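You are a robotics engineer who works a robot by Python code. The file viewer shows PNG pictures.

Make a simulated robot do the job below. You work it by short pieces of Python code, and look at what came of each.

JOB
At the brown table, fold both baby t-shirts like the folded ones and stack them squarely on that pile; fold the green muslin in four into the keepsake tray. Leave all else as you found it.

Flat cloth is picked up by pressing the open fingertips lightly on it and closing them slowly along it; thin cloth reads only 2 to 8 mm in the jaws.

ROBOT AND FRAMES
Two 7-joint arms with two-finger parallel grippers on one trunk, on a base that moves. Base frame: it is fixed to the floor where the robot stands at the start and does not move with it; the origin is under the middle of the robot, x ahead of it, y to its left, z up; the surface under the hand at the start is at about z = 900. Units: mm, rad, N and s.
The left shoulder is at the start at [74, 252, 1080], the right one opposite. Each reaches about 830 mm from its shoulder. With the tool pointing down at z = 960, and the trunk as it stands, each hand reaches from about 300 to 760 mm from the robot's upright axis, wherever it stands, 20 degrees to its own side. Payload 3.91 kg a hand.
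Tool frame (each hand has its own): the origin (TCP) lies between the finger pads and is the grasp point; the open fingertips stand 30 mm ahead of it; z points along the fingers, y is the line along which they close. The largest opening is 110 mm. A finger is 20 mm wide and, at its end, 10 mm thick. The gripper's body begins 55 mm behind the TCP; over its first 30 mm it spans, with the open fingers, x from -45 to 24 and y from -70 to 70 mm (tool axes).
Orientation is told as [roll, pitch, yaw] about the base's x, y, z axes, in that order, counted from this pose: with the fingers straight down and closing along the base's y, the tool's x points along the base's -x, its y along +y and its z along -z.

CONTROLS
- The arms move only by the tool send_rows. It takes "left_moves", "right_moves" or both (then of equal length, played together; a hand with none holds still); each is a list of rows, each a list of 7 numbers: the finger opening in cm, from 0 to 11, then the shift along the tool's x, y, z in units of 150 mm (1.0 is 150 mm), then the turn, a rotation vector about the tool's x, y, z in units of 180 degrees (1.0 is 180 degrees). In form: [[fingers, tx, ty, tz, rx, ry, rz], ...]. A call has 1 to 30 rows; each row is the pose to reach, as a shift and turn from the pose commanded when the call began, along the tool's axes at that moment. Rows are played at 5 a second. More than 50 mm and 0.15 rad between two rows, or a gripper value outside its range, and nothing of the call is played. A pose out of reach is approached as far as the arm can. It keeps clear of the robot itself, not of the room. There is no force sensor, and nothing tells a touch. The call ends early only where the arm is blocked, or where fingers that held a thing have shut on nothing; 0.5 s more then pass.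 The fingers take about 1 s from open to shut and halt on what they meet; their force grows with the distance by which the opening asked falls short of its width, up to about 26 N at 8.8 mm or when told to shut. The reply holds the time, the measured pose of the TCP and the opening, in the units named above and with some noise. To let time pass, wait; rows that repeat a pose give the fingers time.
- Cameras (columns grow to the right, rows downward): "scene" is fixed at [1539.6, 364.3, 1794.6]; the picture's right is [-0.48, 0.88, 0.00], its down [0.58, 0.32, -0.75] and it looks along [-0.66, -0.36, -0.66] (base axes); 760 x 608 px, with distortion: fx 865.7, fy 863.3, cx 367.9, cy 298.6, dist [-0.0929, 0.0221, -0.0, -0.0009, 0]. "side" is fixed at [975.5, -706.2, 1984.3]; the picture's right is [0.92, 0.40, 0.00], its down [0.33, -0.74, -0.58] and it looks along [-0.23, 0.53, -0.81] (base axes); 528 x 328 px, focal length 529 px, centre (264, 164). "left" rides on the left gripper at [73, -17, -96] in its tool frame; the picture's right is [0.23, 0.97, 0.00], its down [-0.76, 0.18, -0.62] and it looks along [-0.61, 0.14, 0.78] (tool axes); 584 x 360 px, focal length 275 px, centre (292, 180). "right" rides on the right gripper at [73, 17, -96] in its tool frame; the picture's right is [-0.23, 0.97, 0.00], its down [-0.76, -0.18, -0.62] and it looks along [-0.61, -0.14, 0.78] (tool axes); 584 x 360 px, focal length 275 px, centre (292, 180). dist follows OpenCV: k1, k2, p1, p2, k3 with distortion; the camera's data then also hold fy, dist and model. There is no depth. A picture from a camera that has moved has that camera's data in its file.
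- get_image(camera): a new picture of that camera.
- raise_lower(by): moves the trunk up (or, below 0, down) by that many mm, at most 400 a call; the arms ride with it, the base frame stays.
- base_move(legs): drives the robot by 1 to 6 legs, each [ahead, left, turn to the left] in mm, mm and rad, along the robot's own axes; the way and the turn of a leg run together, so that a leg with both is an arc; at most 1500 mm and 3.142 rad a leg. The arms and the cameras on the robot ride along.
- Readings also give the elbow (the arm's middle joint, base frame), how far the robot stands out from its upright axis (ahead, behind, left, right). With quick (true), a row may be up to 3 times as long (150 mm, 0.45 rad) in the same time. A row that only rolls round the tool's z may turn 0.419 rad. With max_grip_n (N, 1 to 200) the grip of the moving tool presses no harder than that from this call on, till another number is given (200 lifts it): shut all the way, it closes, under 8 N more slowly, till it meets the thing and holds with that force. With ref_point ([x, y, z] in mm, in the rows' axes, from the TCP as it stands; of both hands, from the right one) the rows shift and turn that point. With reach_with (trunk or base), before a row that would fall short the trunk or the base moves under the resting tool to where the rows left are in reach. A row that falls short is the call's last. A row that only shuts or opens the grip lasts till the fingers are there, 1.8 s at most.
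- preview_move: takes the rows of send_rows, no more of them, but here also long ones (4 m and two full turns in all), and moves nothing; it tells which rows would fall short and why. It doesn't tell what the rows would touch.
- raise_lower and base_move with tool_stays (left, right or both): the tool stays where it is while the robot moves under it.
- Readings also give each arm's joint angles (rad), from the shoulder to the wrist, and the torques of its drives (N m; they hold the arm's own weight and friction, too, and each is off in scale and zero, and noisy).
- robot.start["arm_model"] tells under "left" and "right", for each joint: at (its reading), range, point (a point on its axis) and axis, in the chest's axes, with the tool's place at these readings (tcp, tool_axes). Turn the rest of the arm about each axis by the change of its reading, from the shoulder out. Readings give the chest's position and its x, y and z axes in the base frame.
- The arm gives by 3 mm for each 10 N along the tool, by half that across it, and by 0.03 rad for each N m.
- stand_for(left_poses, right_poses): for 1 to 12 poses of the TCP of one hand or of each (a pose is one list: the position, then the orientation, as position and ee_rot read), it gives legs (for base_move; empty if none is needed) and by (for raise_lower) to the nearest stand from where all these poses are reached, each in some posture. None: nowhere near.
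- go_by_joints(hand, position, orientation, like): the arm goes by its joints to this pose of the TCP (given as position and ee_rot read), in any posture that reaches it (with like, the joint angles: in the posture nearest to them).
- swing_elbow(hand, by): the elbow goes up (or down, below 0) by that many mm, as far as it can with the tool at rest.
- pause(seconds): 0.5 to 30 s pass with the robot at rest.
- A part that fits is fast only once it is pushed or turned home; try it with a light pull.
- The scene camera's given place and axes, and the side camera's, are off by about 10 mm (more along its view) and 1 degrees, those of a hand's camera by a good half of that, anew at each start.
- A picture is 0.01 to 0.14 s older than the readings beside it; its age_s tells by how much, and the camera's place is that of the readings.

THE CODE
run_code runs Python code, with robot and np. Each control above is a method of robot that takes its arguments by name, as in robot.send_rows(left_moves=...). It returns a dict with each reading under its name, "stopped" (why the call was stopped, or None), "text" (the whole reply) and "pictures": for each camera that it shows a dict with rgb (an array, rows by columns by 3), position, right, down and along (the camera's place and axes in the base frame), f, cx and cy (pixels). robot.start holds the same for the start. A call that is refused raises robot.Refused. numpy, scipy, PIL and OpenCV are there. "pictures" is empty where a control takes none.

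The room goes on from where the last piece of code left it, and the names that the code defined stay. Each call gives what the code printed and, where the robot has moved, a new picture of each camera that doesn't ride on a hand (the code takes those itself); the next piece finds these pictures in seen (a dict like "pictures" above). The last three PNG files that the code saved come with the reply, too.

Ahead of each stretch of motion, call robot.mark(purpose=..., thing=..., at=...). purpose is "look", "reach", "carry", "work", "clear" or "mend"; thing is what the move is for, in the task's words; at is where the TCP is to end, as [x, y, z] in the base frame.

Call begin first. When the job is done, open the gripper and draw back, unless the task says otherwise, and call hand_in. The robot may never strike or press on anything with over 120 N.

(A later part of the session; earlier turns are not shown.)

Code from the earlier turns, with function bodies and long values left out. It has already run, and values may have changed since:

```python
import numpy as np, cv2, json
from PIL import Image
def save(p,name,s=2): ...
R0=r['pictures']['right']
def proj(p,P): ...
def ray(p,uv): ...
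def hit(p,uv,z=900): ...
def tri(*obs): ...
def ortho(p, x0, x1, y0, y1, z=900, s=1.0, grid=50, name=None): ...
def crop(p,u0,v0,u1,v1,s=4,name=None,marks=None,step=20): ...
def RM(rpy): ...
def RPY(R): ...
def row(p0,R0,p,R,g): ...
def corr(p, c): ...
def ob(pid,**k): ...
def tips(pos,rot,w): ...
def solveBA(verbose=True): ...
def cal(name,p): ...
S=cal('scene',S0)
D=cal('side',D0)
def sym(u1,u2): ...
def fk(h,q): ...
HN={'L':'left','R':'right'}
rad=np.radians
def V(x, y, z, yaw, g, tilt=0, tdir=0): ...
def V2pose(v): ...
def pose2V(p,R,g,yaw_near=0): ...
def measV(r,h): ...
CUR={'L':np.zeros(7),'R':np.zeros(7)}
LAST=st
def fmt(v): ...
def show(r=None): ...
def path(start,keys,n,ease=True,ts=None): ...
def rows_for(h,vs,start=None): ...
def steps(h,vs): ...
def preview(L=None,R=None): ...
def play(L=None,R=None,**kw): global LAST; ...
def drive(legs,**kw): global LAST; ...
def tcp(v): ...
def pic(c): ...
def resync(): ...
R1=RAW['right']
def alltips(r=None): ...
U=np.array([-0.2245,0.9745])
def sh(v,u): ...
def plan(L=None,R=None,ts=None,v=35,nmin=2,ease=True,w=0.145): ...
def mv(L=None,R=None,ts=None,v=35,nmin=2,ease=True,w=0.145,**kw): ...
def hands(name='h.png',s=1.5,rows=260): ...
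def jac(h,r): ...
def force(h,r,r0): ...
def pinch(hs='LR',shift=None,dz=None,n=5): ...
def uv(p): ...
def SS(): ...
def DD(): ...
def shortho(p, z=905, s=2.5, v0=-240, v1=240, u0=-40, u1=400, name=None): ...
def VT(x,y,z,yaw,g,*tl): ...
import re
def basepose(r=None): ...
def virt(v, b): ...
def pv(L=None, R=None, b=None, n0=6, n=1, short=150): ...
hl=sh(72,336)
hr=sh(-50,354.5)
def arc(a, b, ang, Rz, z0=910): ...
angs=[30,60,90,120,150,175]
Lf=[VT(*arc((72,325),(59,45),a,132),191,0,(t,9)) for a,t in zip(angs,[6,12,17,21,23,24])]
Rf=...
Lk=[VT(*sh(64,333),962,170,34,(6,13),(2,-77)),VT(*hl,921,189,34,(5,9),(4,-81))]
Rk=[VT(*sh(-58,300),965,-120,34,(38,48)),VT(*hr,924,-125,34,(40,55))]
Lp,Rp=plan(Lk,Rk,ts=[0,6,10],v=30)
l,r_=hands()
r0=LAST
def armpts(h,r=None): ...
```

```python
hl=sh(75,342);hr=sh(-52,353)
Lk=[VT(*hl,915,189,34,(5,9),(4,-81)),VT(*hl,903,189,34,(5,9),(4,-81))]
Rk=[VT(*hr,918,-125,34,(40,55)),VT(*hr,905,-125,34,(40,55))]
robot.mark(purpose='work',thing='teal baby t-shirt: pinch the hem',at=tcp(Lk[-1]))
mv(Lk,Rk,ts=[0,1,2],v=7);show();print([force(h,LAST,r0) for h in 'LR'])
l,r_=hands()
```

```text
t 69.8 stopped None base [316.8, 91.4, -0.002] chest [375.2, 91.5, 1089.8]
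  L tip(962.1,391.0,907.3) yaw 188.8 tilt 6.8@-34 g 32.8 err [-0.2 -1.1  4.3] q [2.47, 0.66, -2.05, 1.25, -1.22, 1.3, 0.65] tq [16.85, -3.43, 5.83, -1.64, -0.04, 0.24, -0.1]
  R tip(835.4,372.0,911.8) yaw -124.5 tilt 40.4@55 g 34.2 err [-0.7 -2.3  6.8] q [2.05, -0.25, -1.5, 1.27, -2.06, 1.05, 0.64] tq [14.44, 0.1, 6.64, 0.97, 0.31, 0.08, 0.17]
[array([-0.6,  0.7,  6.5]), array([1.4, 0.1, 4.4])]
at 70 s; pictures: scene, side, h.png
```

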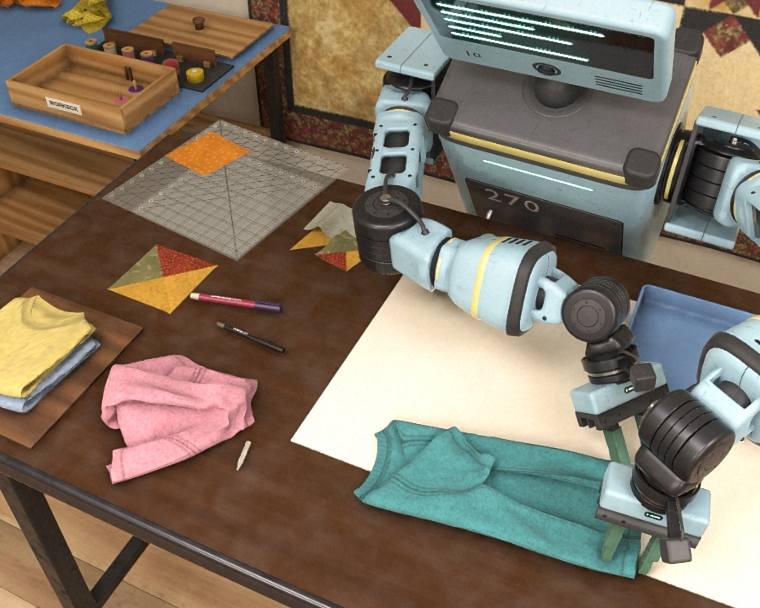

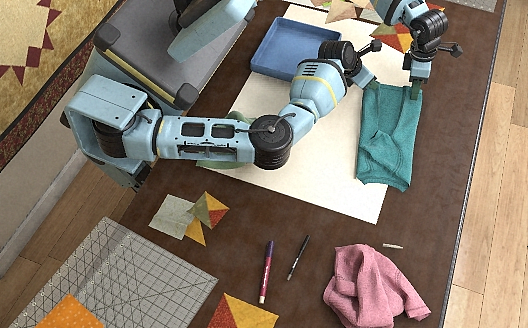

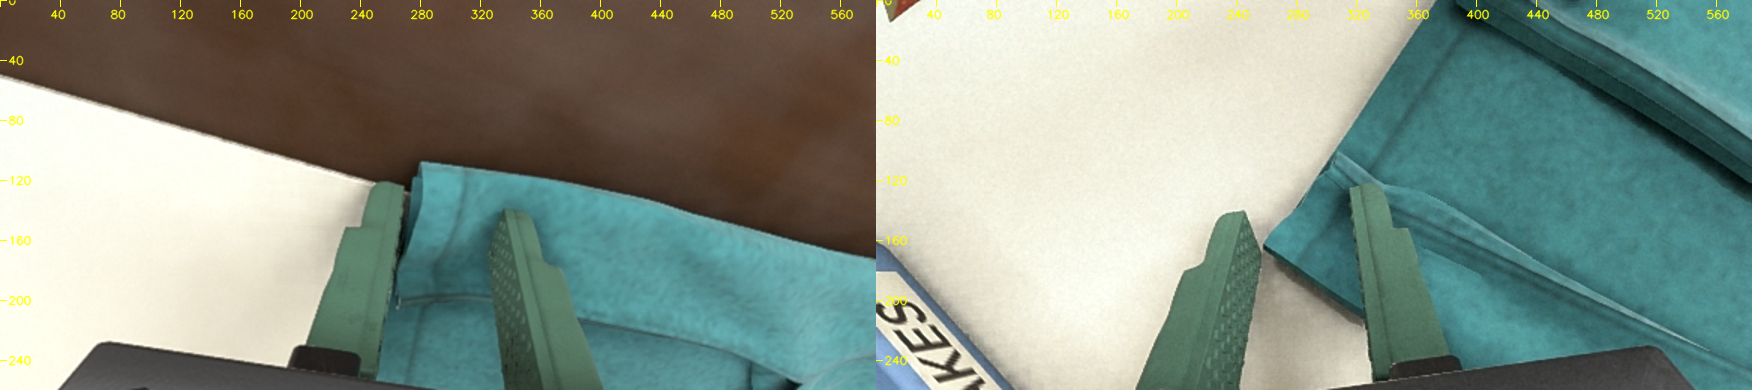

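```python
def dirv(a): return np.array([np.cos(rad(a)),np.sin(rad(a))])
pinch(shift={'L':-11*U,'R':11*dirv(325)},n=4);show()
l,r_=hands('b.png')
wl,wr=LAST['left_gripper_width'],LAST['right_gripper_width']
a_l=tuple(uv(CUR['L']));a_r=tuple(uv(CUR['R']));print(a_l,a_r)
Lf=[VT(*arc(a_l,(61,42),a,134),191,0,(t,9)) for a,t in zip(angs,[6,12,17,21,23,24])]
Rf=[VT(*arc(a_r,(-55,50),a,138),y,0,(t,d)) for a,y,t,d in zip(angs,[-130,-142,-158,-175,-187,-192],[42,45,48,50,52,52],[52,40,25,12,5,3])]
if wl>1.5 and wr>1.5:
    robot.mark(purpose='work',thing='teal baby t-shirt: fold the hem up to the shoulders',at=tcp(Lf[-1]))
    mv(Lf[:4],Rf[:4],ts=range(5),v=28);show();l,r_=hands()
```

```text
t 71.4 stopped None base [316.8, 91.4, -0.002] chest [374.7, 91.6, 1089.8]
  L tip(964.4,381.8,908.1) yaw 188.8 tilt 6.8@-31 g 7.1 err [-0.3  0.5  5.1] q [2.46, 0.64, -2.05, 1.25, -1.22, 1.3, 0.67] tq [16.6, -4.27, 6.09, -1.5, 0.02, -0.2, 0.01]
  R tip(843.5,366.1,911.8) yaw -124.6 tilt 40.4@55 g 2.7 err [-1.6 -1.9  6.8] q [2.05, -0.24, -1.49, 1.26, -2.05, 1.04, 0.62] tq [13.83, 0.02, 6.96, 0.34, 0.19, 0.16, 0.07]
(np.float64(75.0), np.float64(331.0)) (np.float64(-44.6), np.float64(344.8))
t 74.6 stopped None base [316.8, 91.4, -0.002] chest [375.5, 91.6, 1091.7]
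  L tip(1002.8,167.7,1027.4) yaw 191.0 tilt 20.8@8 g 6.7 err [-0.4 -0.1  1.3] q [2.6, 0.13, -1.98, 1.05, -1.29, 1.34, 1.04] tq [21.62, 0.7, 6.35, -3.85, -0.6, -0.19, 0.06]
  R tip(887.1,148.1,1033.8) yaw -174.7 tilt 50.1@12 g 2.7 err [-0.  -2.6  4.3] q [2.23, 0.18, -1.4, 1.83, -2.28, 1.58, 1.5] tq [16.97, 0.62, 9.24, -0.85, -0.51, 0.02, -0.01]
at 75 s; pictures: scene, side, b.png, h.png
```

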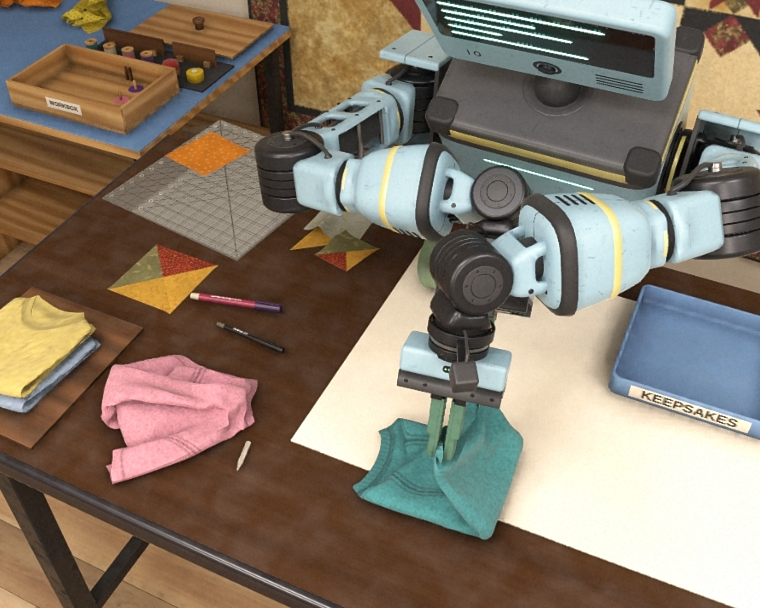

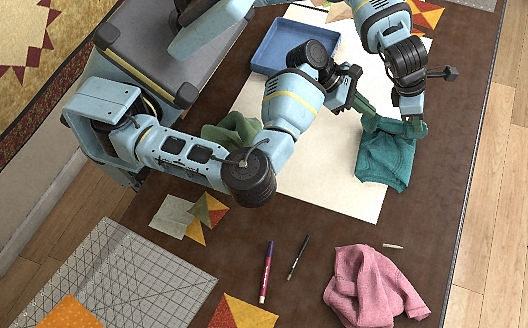

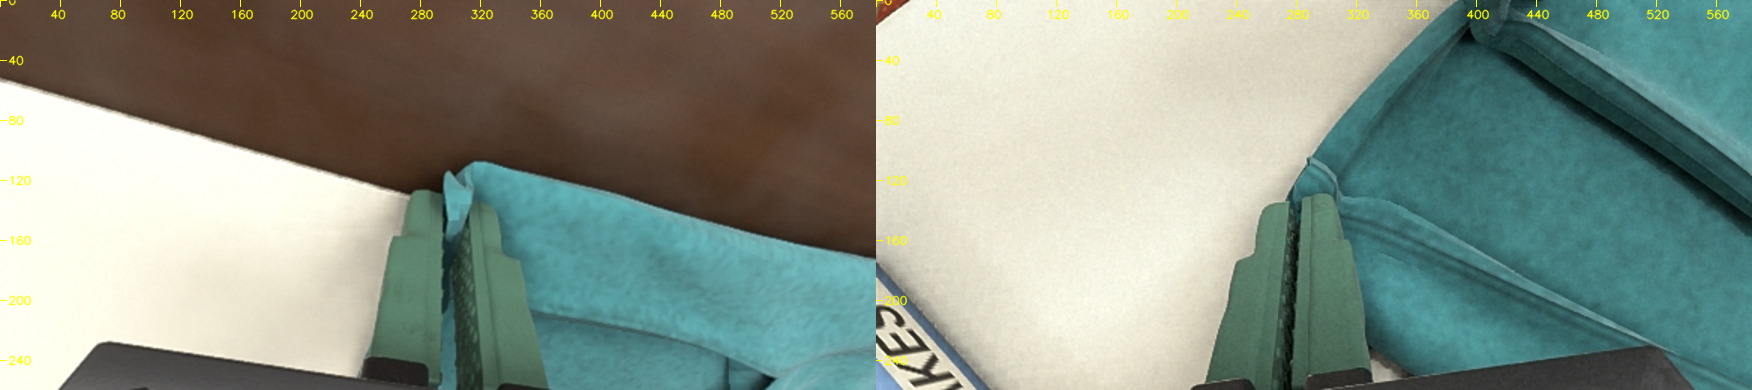

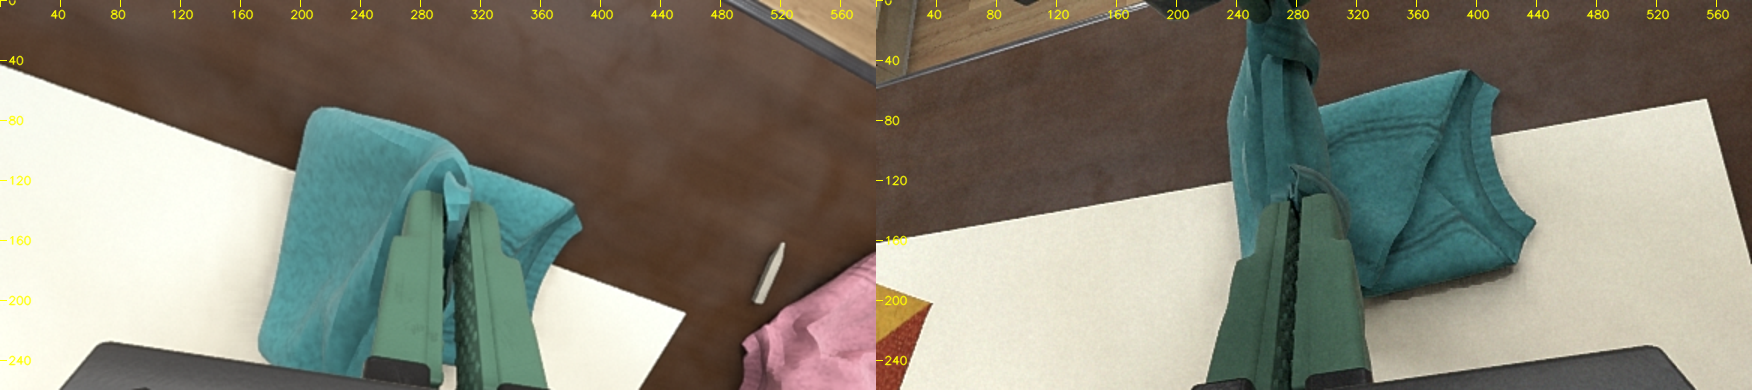

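```python
resync()
shortho(SS(),907,v0=-120,v1=120,u0=-40,u1=260,s=3,name='a.png')
s_=SS()
print([uv(hit(l,q,908)) for q in [(208,78),(173,232),(383,134),(387,152)]],[uv(hit(r_,q,905)) for q in [(394,47),(415,60),(440,147),(428,175)]])
```

```text
[array([ 90.1, 186.9]), array([-65.5, 208.9]), array([68.8, 16.2]), array([51.9,  6.9])] [array([58.6, 19.1]), array([37.4,  5.7]), array([-51.7,  12.9]), array([-73.2,  30.3])]
at 75 s; pictures: a.png
```

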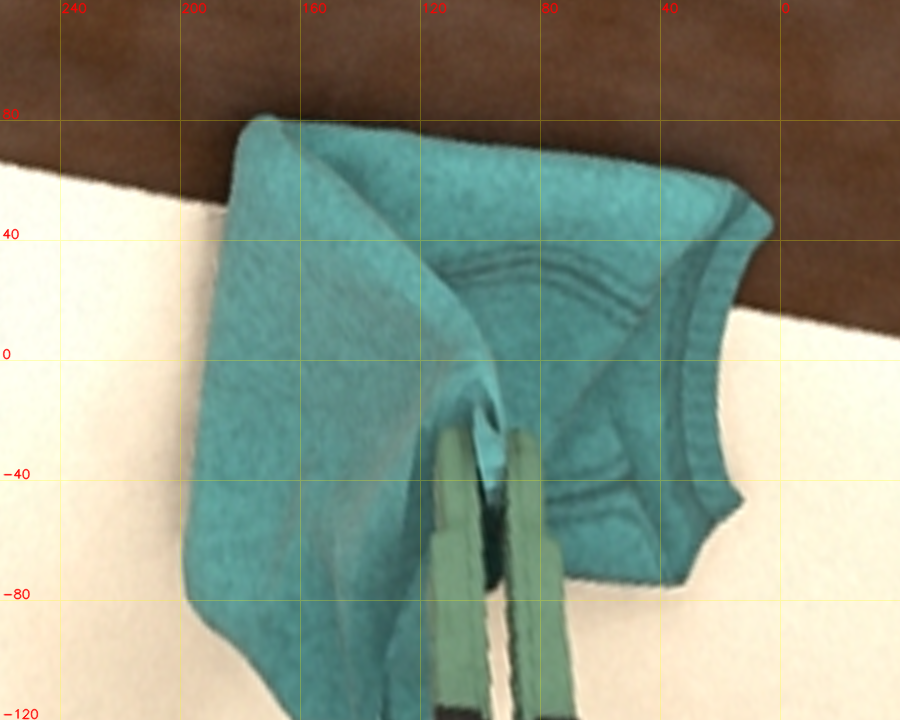

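```python
Lf=[VT(*sh(58,66),982,191,0,(22,9)),VT(*sh(54,44),940,191,0,(23,9)),VT(*sh(54,40),923,191,0,(23,9))]
Rf=[VT(*sh(-60,75),986,-187,0,(51,5)),VT(*sh(-63,55),945,-192,0,(52,3)),VT(*sh(-63,51),927,-192,0,(52,3))]
mv(Lf,Rf,ts=[0,6,10.5,13],v=22);show();l,r_=hands();shortho(pic('scene'),912,v0=-120,v1=120,u0=-40,u1=260,s=2.5,name='a.png')
```

```text
t 77.1 stopped None base [316.8, 91.4, -0.002] chest [375.4, 91.7, 1091.7]
  L tip(1009.7,93.3,923.6) yaw 191.1 tilt 22.9@9 g 6.9 err [0.1 0.2 0.6] q [2.44, -0.06, -2.07, 0.96, -1.36, 1.17, 1.18] tq [21.92, 1.29, 5.82, -3.67, -0.37, 0.01, -0.02]
  R tip(893.6,78.5,927.5) yaw -191.4 tilt 52.1@3 g 2.7 err [0.5 0.9 0.5] q [2.04, 0.33, -1.55, 1.98, -2.55, 1.61, 1.82] tq [16.11, 0.57, 9.21, 0.98, -0.71, -0.06, 0.08]
at 77 s; pictures: scene, side, h.png, a.png
```

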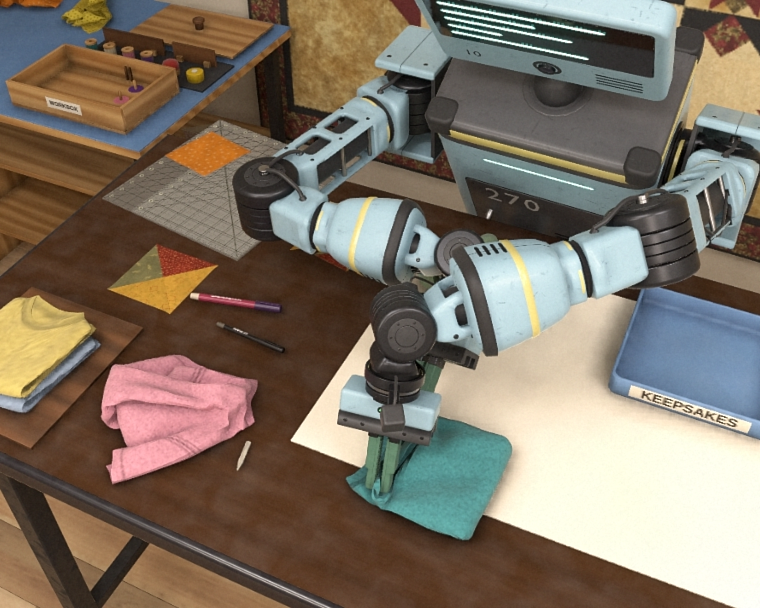

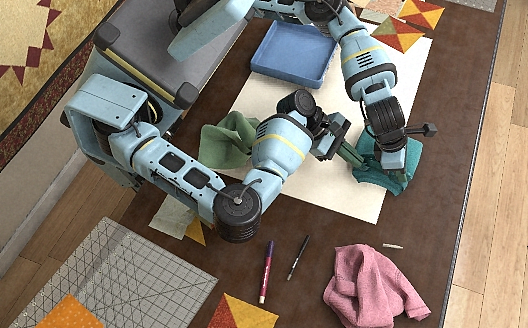

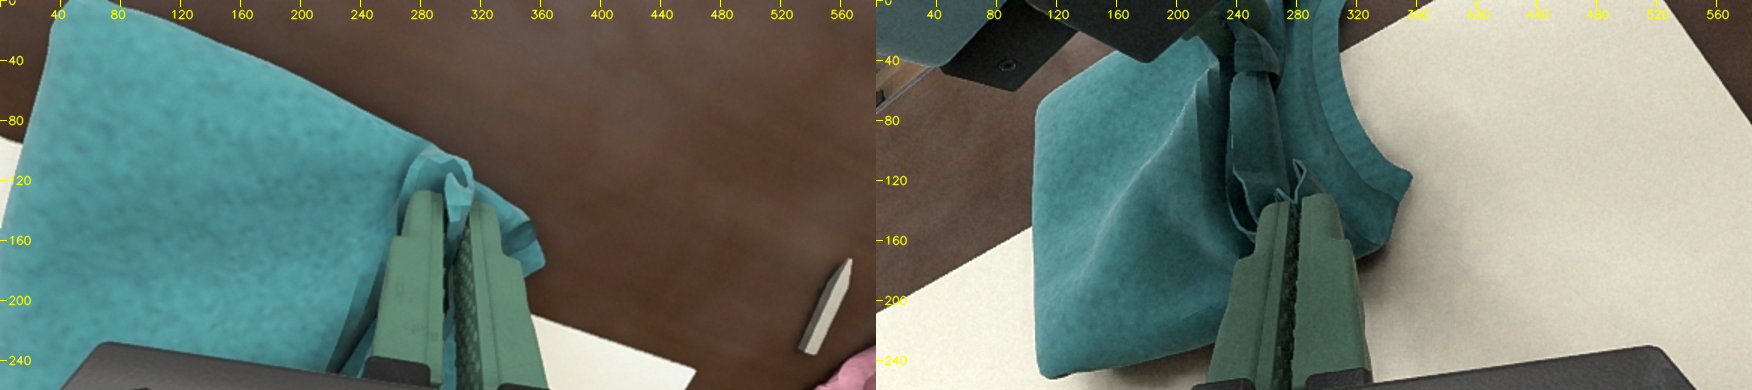

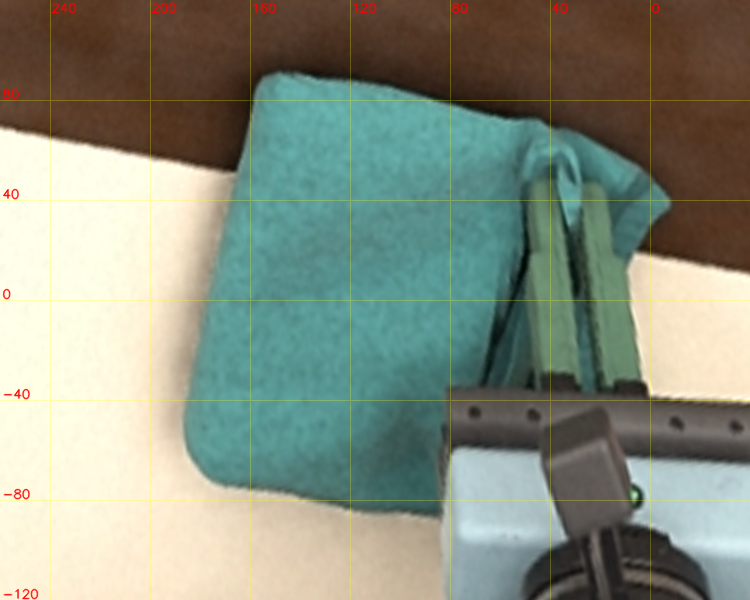

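```python
robot.mark(purpose='clear',thing='teal baby t-shirt',at=tcp(VT(*sh(50,-10),955,191,30,(22,9))))
dl=[(0,0,0,26),(0,0,0,28),(0,-10,-1,28),(-1,-22,-2,28),(-2,-34,-2,28),(-3,-44,2,28),(-3,-50,14,32),(-3,-50,30,36)]
Lk=[VT(*sh(54+a,42+b),923+c,188,g,(23,9)) for a,b,c,g in dl]
Rk=[VT(*sh(-63+a,53+b),927+c,-192+i*2,g,(52,3)) for i,(a,b,c,g) in enumerate(dl)]
play(Lk,Rk);show();l,r_=hands();shortho(pic('scene'),912,v0=-120,v1=120,u0=-40,u1=260,s=2.5,name='a.png')
```

```text
t 80.4 stopped None base [316.8, 91.4, -0.002] chest [375.2, 91.6, 1092.3]
  L tip(1017.2,45.2,953.2) yaw 188.0 tilt 23.0@8 g 35.8 err [-0.3 -0.5  0.2] q [2.27, -0.21, -1.63, 0.64, -1.75, 1.42, 1.0] tq [22.98, 0.91, 5.15, -0.8, -0.57, -0.02, -0.05]
  R tip(901.0,30.1,958.0) yaw -177.5 tilt 52.5@3 g 35.6 err [-0.1  0.   1. ] q [2.15, 0.48, -1.58, 2.06, -2.45, 1.53, 1.56] tq [15.98, 0.82, 8.83, -0.4, -0.72, -0.04, 0.04]
at 80 s; pictures: scene, side, h.png, a.png
```

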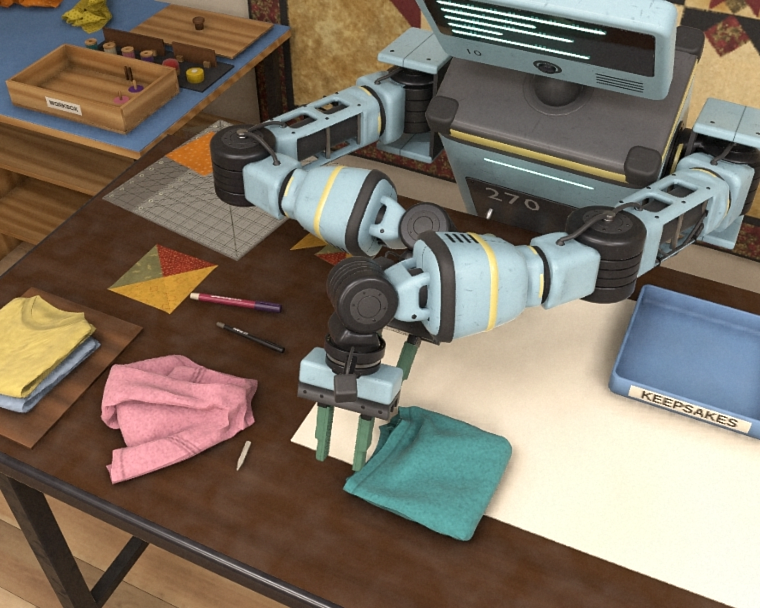

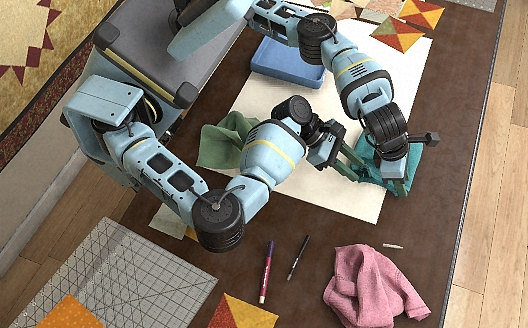

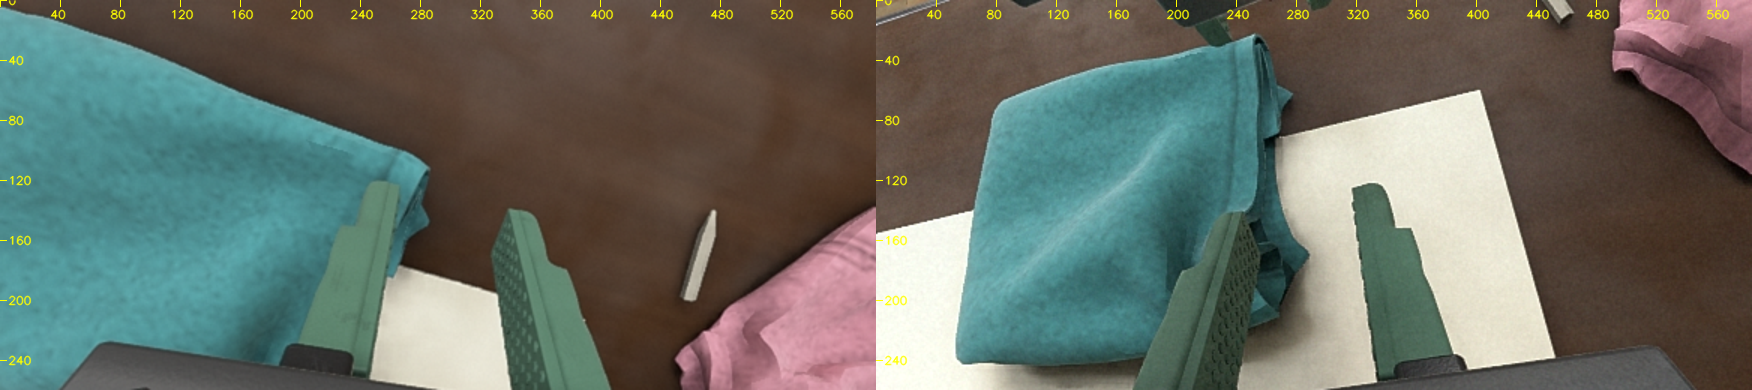

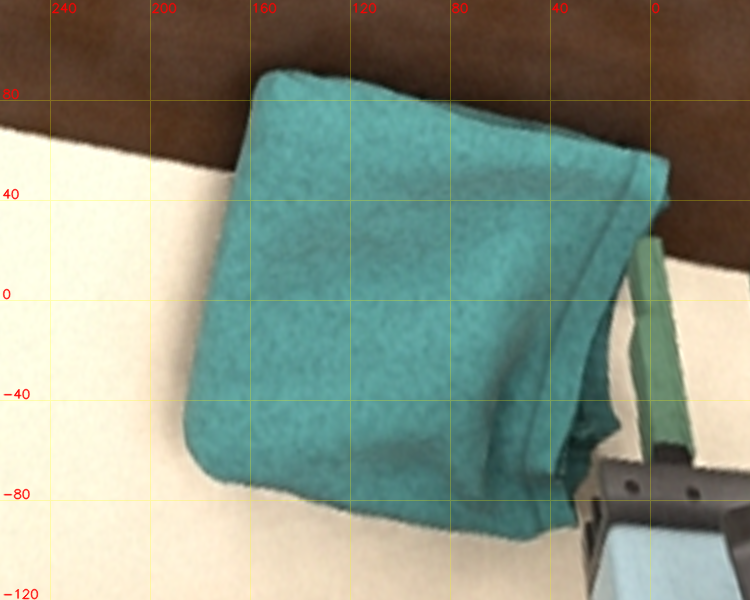

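```python
s_=SS()
a=crop(s_,335,390,475,530,5);b=crop(r_,160,10,320,243,3)
H=max(a.shape[0],b.shape[0])
def hcat(*ims):
    H=max(i.shape[0] for i in ims); return np.hstack([np.pad(i,((0,H-i.shape[0]),(0,0),(0,0))) for i in ims])
Image.fromarray(hcat(a,b,crop(l,180,80,320,255,4))).save('a.png')
```

```text
at 80 s; pictures: a.png
```

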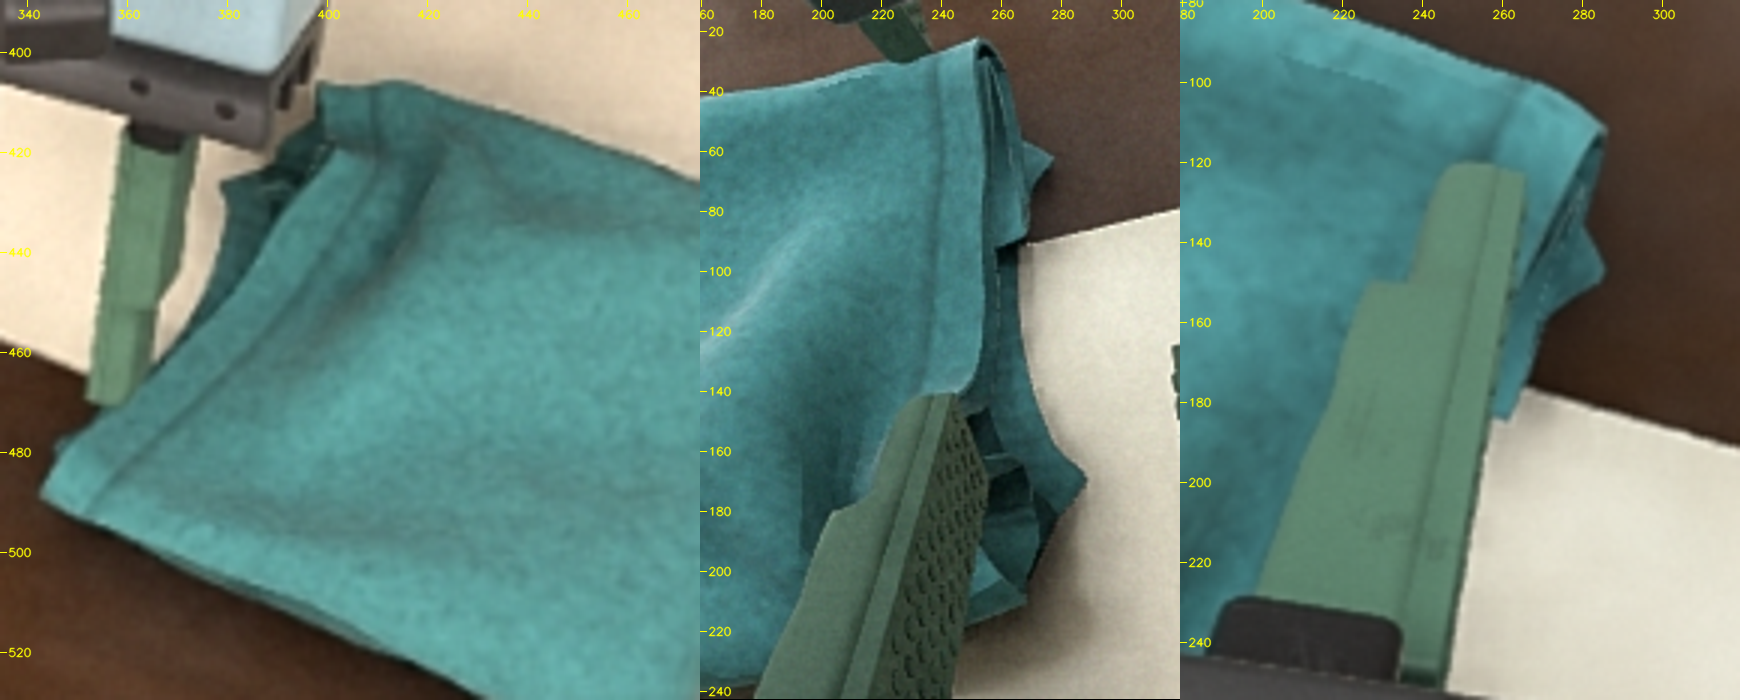

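```python
for nm,o in [('farhem',[(s_,(342.5,488)),(l,(286,112)),(r_,(252,23))]),('farcollar',[(s_,(346,478)),(l,(286,147)),(r_,(277,62))]),('nearcollar',[(s_,(378.5,426)),(r_,(288,170))]),('nearhem',[(s_,(398,407)),(r_,(268,210))]),('ridge',[(s_,(399,420)),(r_,(249,138))]),('foldfar',[(s_,(468,538)),(r_,(82,68))]),('foldnear',[(s_,(508,439)),(r_,(56,238))])]:
    X,e=tri(*o); print(nm,X,e,uv(X))
print([uv(hit(r_,q,903)) for q in [(288,170),(275,192),(270,203)]])
# pile, from the early right-hand picture
a=crop(cal('right',R1),0,200,200,290,6,'a.png')
```

```text
farhem [1027.2   54.3  918.6] [5.0, 4.1, 5.0] [62.4 -1.8]
farcollar [1002.    42.9  898.6] [5.3, 6.0, 3.5] [35.3 -7.2]
nearcollar [904.3  39.8 900.6] [2.5, 2.5] [-60.6  11.7]
nearhem [874.2  53.3 915.5] [2.2, 2.2] [-86.9  31.6]
ridge [914.   64.4 936.4] [6.4, 6.4] [-45.6  33.5]
foldfar [1018.7  214.2  917.7] [1.6, 1.6] [ 90. 156.]
foldnear [869.7 205.2 929.6] [1.5, 1.5] [-57.2 180.7]
[array([-62.1,  13.8]), array([-74.3,  27.9]), array([-80.7,  33.7])]
at 80 s; pictures: a.png
```

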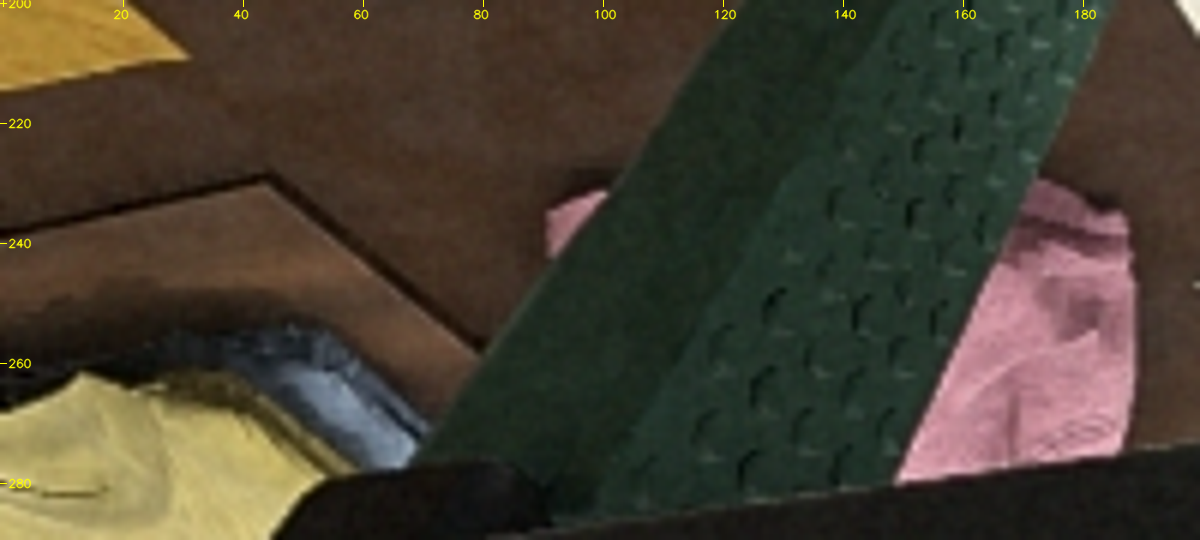

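```python
print([uv(hit(l,q,z)) for q,z in [((286,147),903),((286,112),917),((261,184),914),((240,92),917)]])
R1c=cal('right',R1)
print('pile',tri((R1c,(13,262)),(S,(83,312))),tri((R1c,(44,228.5)),(S,(142.3,327))),tri((R1c,(39,262)),(S,(95.5,328))))
gL=VT(*sh(47,13),908,182,50,(23,2),(6,92)); gR=VT(*sh(-57,35),911,-178,54,(52,2),(6,92))
def pair(c,z,az,s=54,base=(38,0),apart=15,g=0,yl=None):
    # c: centre xy; az: azimuth from right hand to left hand
    d=dirv(az)
    return VT(*(np.array(c)+s*d),z,az+180,g,base,(apart,az+180)),VT(*(np.array(c)-s*d),z,az-180,g,base,(apart,az))
c0=(gL[:2]+gR[:2])/2; print(c0)
K=[pair(c0+[0,40],1000,2,base=(38,2)),pair(c0+[-20,70],1110,2,base=(38,2)),pair(c0+[-50,40],1150,45,base=(36,2),apart=16),pair(c0+[-60,20],1160,90,base=(36,0),apart=17)]
print(pv([gL]+[k[0] for k in K],[gR]+[k[1] for k in K],n0=2,n=4,short=250))
```

```text
[array([42. , -5.6]), array([66.4, -1.8]), array([16. ,  9.5]), array([74.9, 28.1])]
pile (array([ 940.4, -431.7,  936.2]), [2.2, 2.2]) (array([ 902.2, -358.2,  903.4]), [2.9, 2.9]) (array([ 956.1, -394.7,  932. ]), [3.2, 3.2])
[955.7395  64.2655]
every row is in reach
at 80 s; pictures: scene, side
```

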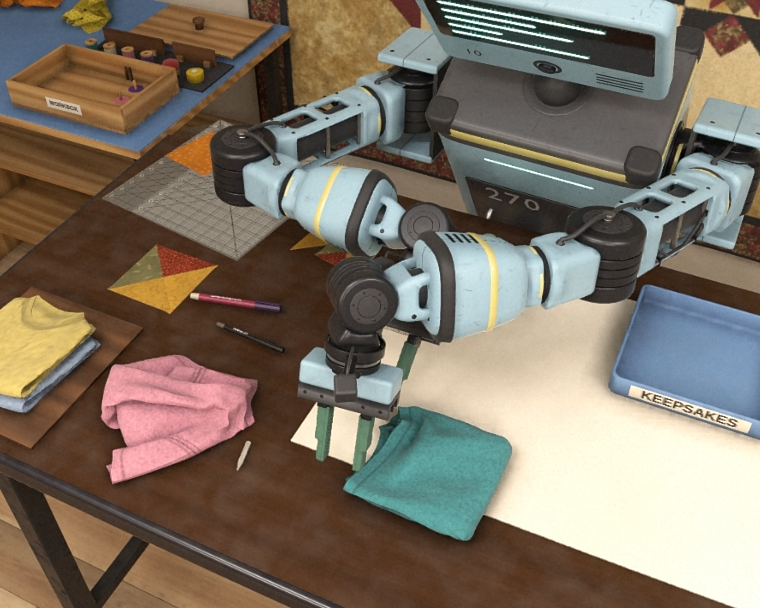

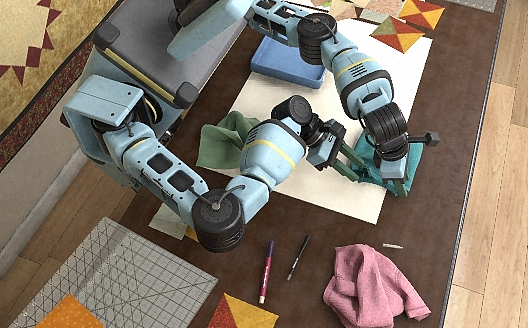

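```python
R0c=cal('right',R0)
print('leg foot',hit(R0c,(213,42),0).round(0),'leg top dir',[hit(R0c,(190,65),z).round(0) for z in (100,200,300)],'stretcher',[hit(R0c,(204,72),z).round(0) for z in (100,200,300)])
print('far leg',[hit(S,(92,600),z).round(0) for z in (600,700,800)],hit(S,(20,482),850).round(0))
def hity(p,q,y):
    o,d=ray(p,q); return (o+d*(y-o[1])/d[1]).round(0)
print('knee',hity(D,(125,172),70),hity(D,(137,178),70),'foot',hity(D,(118,215),90))
for yb in (-40,-80):
  for tl,tr_ in ((2,32),(6,38)):
    gL=VT(*sh(45,13),906,182,50,(tl,2),(6,92)); gR=VT(*sh(-57,35),909,-178,54,(tr_,2),(6,92))
    K=[pair(c0+[-5,35],1000,2,base=(20,2)),pair(c0+[-45,50],1090,2,base=(20,2)),pair(c0+[-90,-20],1120,45,base=(18,35),apart=16),pair(c0+[-100,-120],1130,90,base=(20,25),apart=16)]
    print(yb,tl,tr_,pv([gL]+[k[0] for k in K],[gR]+[k[1] for k in K],[318,yb,0],n0=4,n=4,short=200))
```

```text
leg foot [ 502. -519.    0.] leg top dir [array([ 545., -611.,  100.]), array([ 526., -570.,  200.]), array([ 507., -530.,  300.])] stretcher [array([ 583., -568.,  100.]), array([ 560., -531.,  200.]), array([ 538., -494.,  300.])]
far leg [array([1190., -306.,  600.]), array([1220., -250.,  700.]), array([1250., -193.,  800.])] [1177. -367.  850.]
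knee [106.  70. 442.] [153.  70. 432.] foot [-53.  90.  -4.]
-40 2 32 right hand would fall short: row 10, 11, 12 (row 10: the arm would meet the robot's body; short by 6.0 mm and 0.0 rad; the last pose is in reach with the trunk moved by -50.0 mm; with reach_with the r
-40 6 38 right hand would fall short: row 10, 11, 12 (row 10: the arm would meet the robot's body; short by 5.0 mm and 0.0 rad; the last pose is in reach with the trunk moved by -50.0 mm; with reach_with the r
-80 2 32 right hand would fall short: row 7, 8, 9, 10, 11, 12, 13 (row 7: the arm would meet the robot's body; short by 12.0 mm and 0.017 rad; the last pose is in reach with the trunk moved by -50.0 mm; with r
-80 6 38 right hand would fall short: row 7, 8, 9, 10, 11, 12, 13 (row 7: the arm would meet the robot's body; short by 8.0 mm and 0.017 rad; the last pose is in reach with the trunk moved by -50.0 mm; with re
at 80 s; pictures: scene, side
```

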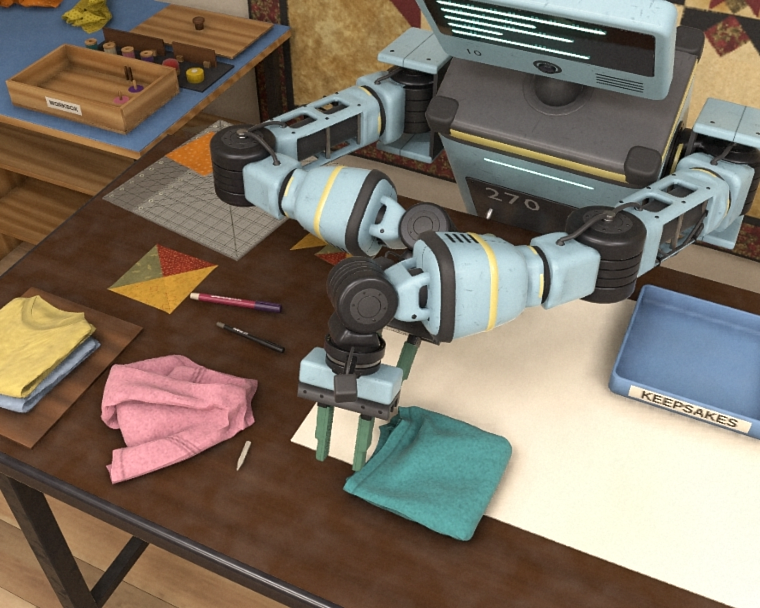

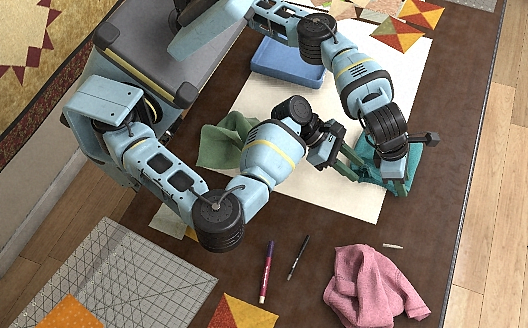

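```python
gL=VT(*sh(45,13),906,182,50,(4,2),(6,92)); gR=VT(*sh(-57,35),909,-178,54,(35,2),(6,92))
K=[pair(c0+[-5,45],1000,2,base=(20,2)),pair(c0+[-22,50],1068,8,base=(22,5)),pair(c0+[-35,-35],1092,48,base=(22,28),apart=16),pair(c0+[-45,-130],1100,86,base=(26,25),apart=16)]
print(pv([gL]+[k[0] for k in K],[gR]+[k[1] for k in K],[318,-40,0],n0=4,n=4,short=200))
PB=[255,-450,-0.08]
def lay(x,z,t,y=-478,g=0,side=8): 
    d=np.array([0,54.]); c=np.array([x,y])
    return VT(*(c+d),z,270,g,(t,0),(side-15,90)),VT(*(c-d),z,-90,g,(t,0),(side+15,90))
K2=[lay(1000,1100,35),lay(1050,1070,42),lay(1025,1020,48),lay(990,975,52),lay(975,952,52)]
print(pv([virt(k[0],[318,-40,0]) for k in K]+[virt(k[0],PB) for k in K2],[virt(k[1],[318,-40,0]) for k in K]+[virt(k[1],PB) for k in K2],n0=3,n=3,short=200))
```

```text
every row is in reach
every row is in reach
at 80 s; pictures: scene, side
```

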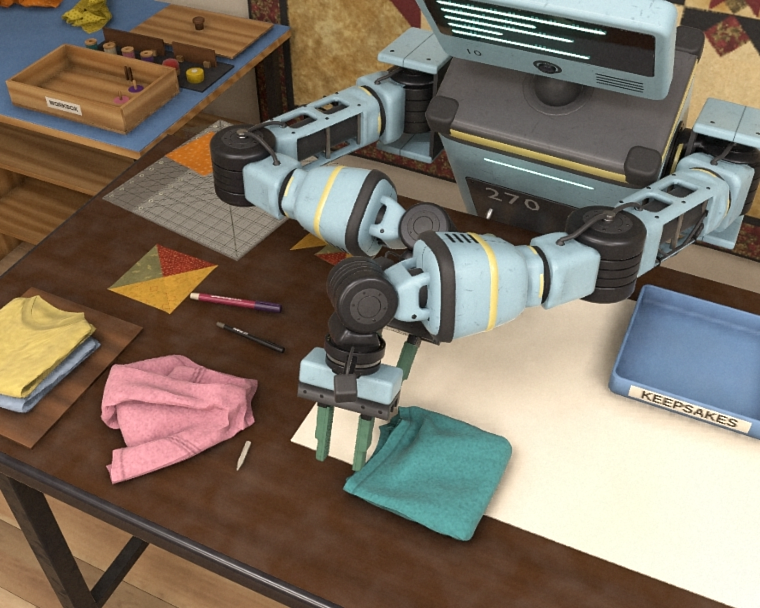

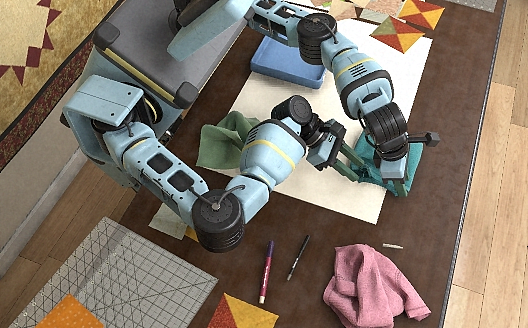

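```python
robot.mark(purpose='reach',thing='folded teal t-shirt: collar end',at=tcp(gL))
drive([[0,-131,0]],tool_stays='both');resync();show()
def up(v,dz,**k):
    v=np.array(v).copy(); v[2]+=dz; return v
mv([up(gL,45),up(gL,24)],[up(gR,47),up(gR,32)],ts=[0,3,4],v=20);show();l,r_=hands();r0=LAST
print('L',[uv(CUR['L'])],'R',uv(CUR['R']))
```

```text
t 83.9 stopped None base [316.8, -38.9, -0.006] chest [375.2, -38.1, 1091.3]
  L tip(1017.5,47.3,953.9) yaw 188.0 tilt 22.7@8 g 35.8 err [0. 0. 0.] q [2.26, 0.22, -1.58, 1.12, -1.8, 1.45, 1.05] tq [23.27, -1.0, 7.74, -0.56, -0.42, 0.04, -0.03]
  R tip(901.3,32.5,957.6) yaw -177.7 tilt 52.5@3 g 35.6 err [0. 0. 0.] q [2.15, 0.08, -1.58, 1.74, -2.45, 1.59, 1.62] tq [16.64, 1.06, 9.47, 0.07, -0.64, 0.02, 0.04]
t 85.3 stopped None base [316.9, -39.0, -0.006] chest [375.3, -38.1, 1091.3]
  L tip(1006.9,65.1,942.9) yaw 181.9 tilt 6.8@58 g 49.8 err [-0.   0.4 12.9] q [2.24, 0.01, -1.56, 0.6, -1.62, 1.69, 0.61] tq [23.58, -0.83, 5.36, 0.71, -0.24, 0.08, 0.01]
  R tip(902.4,63.4,941.2) yaw -177.7 tilt 36.0@12 g 53.8 err [-0.2  0.1  0.2] q [2.11, 0.02, -1.45, 1.52, -2.18, 1.51, 1.44] tq [17.64, 0.83, 9.01, 0.81, -0.47, -0.22, 0.07]
L [array([45., 13.])] R [-57.  35.]
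at 85 s; pictures: scene, side, h.png
```

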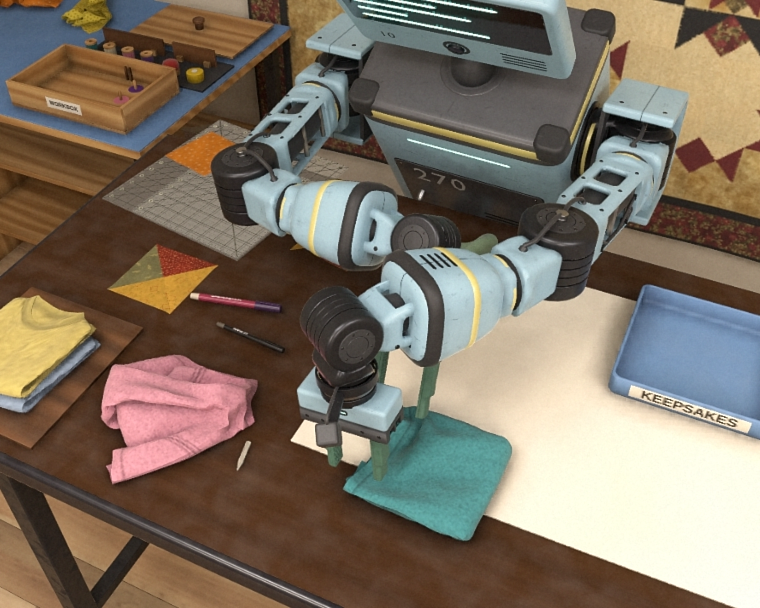

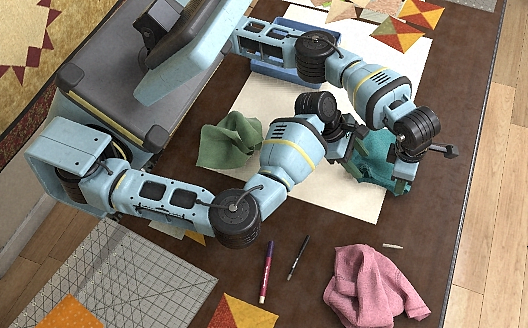

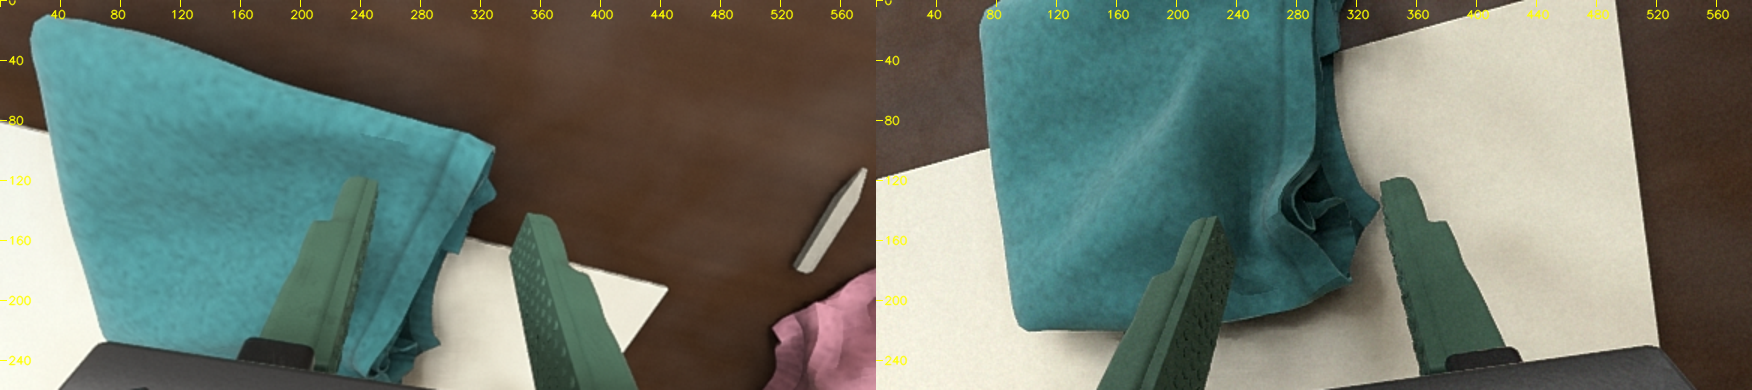

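```python
print(LAST['text'][:150].replace('\n',' ')); print(LAST['text'][-400:]); print(armpts('L')); print(armpts('R'))
print(robot.preview_move(left_moves=[[5,0,0,0,0,0,0],[5,0,0,.1,0,0,0],[5,0,0,.2,0,0,0]])['text'])
```

```text
t: 85.3 left_position: [1005.0, 62.1, 972.7] left_ee_rot: [-0.099, 0.067, -3.112] left_gripper_width: 49.8 left_joint angles: [2.244, 0.012, -1.564, 0
265.0, 1082.9]
left joints allow a turn about the tool's z of: [3.491, -2.269]
right joints allow a turn about the tool's z of: [1.92, 0.0]
trunk travel left (down, up): [-345.0, 170.0]
robot x, y, heading: [316.9, -39.0, -0.006]
stands out: [780.0, 310.0, 310.0, 310.0]
chest position: [375.3, -38.1, 1091.3]
chest axes: [[0.8564, -0.0007, -0.5163], [0.0009, 1.0, 0.0001], [0.5163, -0.0005, 0.8564]]
[[ 393.  144. 1081.]
 [ 393.  214. 1081.]
 [ 492.  215. 1094.]
 [ 723.  188. 1125.]
 [ 820.  158. 1138.]
 [ 993.   42. 1161.]
 [ 996.   48. 1106.]]
[[ 392. -220. 1081.]
 [ 392. -290. 1081.]
 [ 492. -292. 1080.]
 [ 726. -266. 1083.]
 [ 762. -171. 1094.]
 [ 776.   36. 1119.]
 [ 807.   43. 1075.]]
every row is in reach
at 85 s; pictures: scene, side
```

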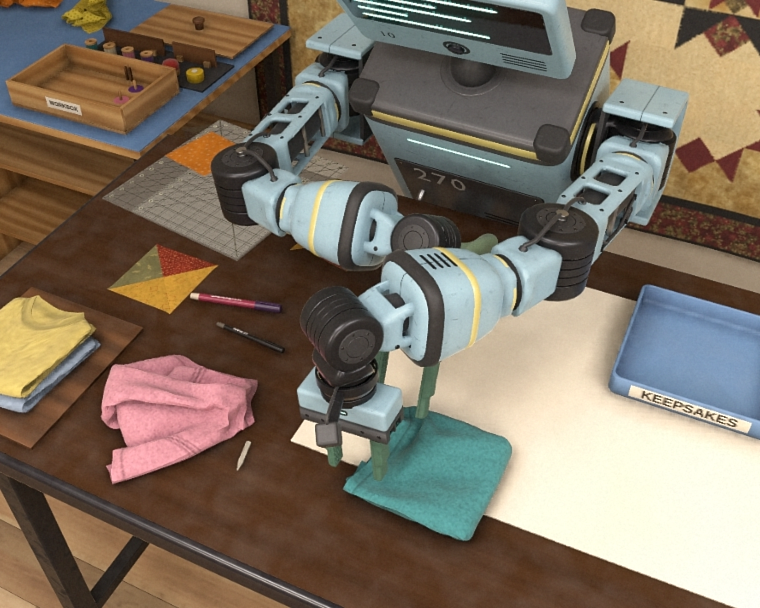

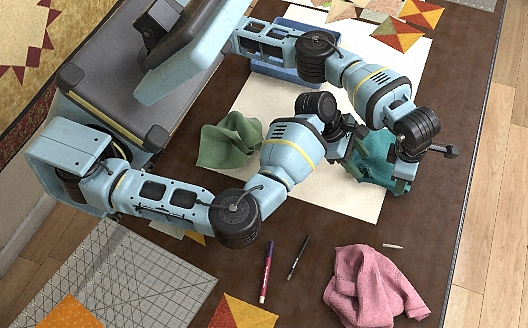

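```python
print([x for x in LAST['text'].split('\n') if not re.match(r'(left|right)_|chest|t:|trunk|robot x|stands',x)])
resync()
print('L',[uv(hit(l,q,z)) for q,z in [((330,130),903),((329,98),917),((305,168),914),((240,75),917)]],'R',[uv(hit(r_,q,z)) for q,z in [((335,138),903),((318,165),903),((316,187),915),((268,140),930)]])
gL=VT(*sh(46,12),905,182,50,(4,2),(6,92)); gR=VT(*sh(-58,35),907.5,-178,54,(44,2),(6,92))
Lp,Rp=plan([up(gL,22),gL],[up(gR,22),gR],ts=[0,1,2],v=9)
if preview(Lp,Rp):
    play(Lp,Rp);show();print([force(h,LAST,r0) for h in 'LR']);l,r_=hands()
```

```text
['left hand out of reach, approached as far as the arm can: row 5 (row 5: the arm would meet the other arm; short by 13.0 mm and 0.0 rad)', "left joints allow a turn about the tool's z of: [3.491, -2.269]", "right joints allow a turn about the tool's z of: [1.92, 0.0]"]
L [array([38.8, -5.4]), array([64. , -1.6]), array([14.8,  9.1]), array([73.6, 49.2])] R [array([-60.4,  13. ]), array([-73.2,  29.1]), array([-85.9,  33.1]), array([-50.5,  48.1])]
L max step [8.158 0.   ]
R max step [8.197 0.068]
every row is in reach
t 87.0 stopped None base [316.8, -39.0, -0.006] chest [374.4, -37.9, 1091.4]
  L tip(1007.4,63.4,908.0) yaw 181.8 tilt 7.2@58 g 49.8 err [-0.7 -0.6  3. ] q [2.19, 0.02, -1.58, 0.63, -1.64, 1.64, 0.63] tq [20.65, -1.12, 4.86, -0.3, -0.09, 0.09, 0.02]
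  R tip(901.6,63.2,911.7) yaw -177.8 tilt 45.5@11 g 53.9 err [-0.   0.1  4.2] q [2.05, 0.04, -1.55, 1.64, -2.41, 1.47, 1.59] tq [12.56, 0.23, 5.4, 0.83, 0.84, 0.3, -0.15]
[array([-1.4,  0.2,  5. ]), array([ 1. , -0.5, 10. ])]
at 87 s; pictures: scene, side, h.png
```

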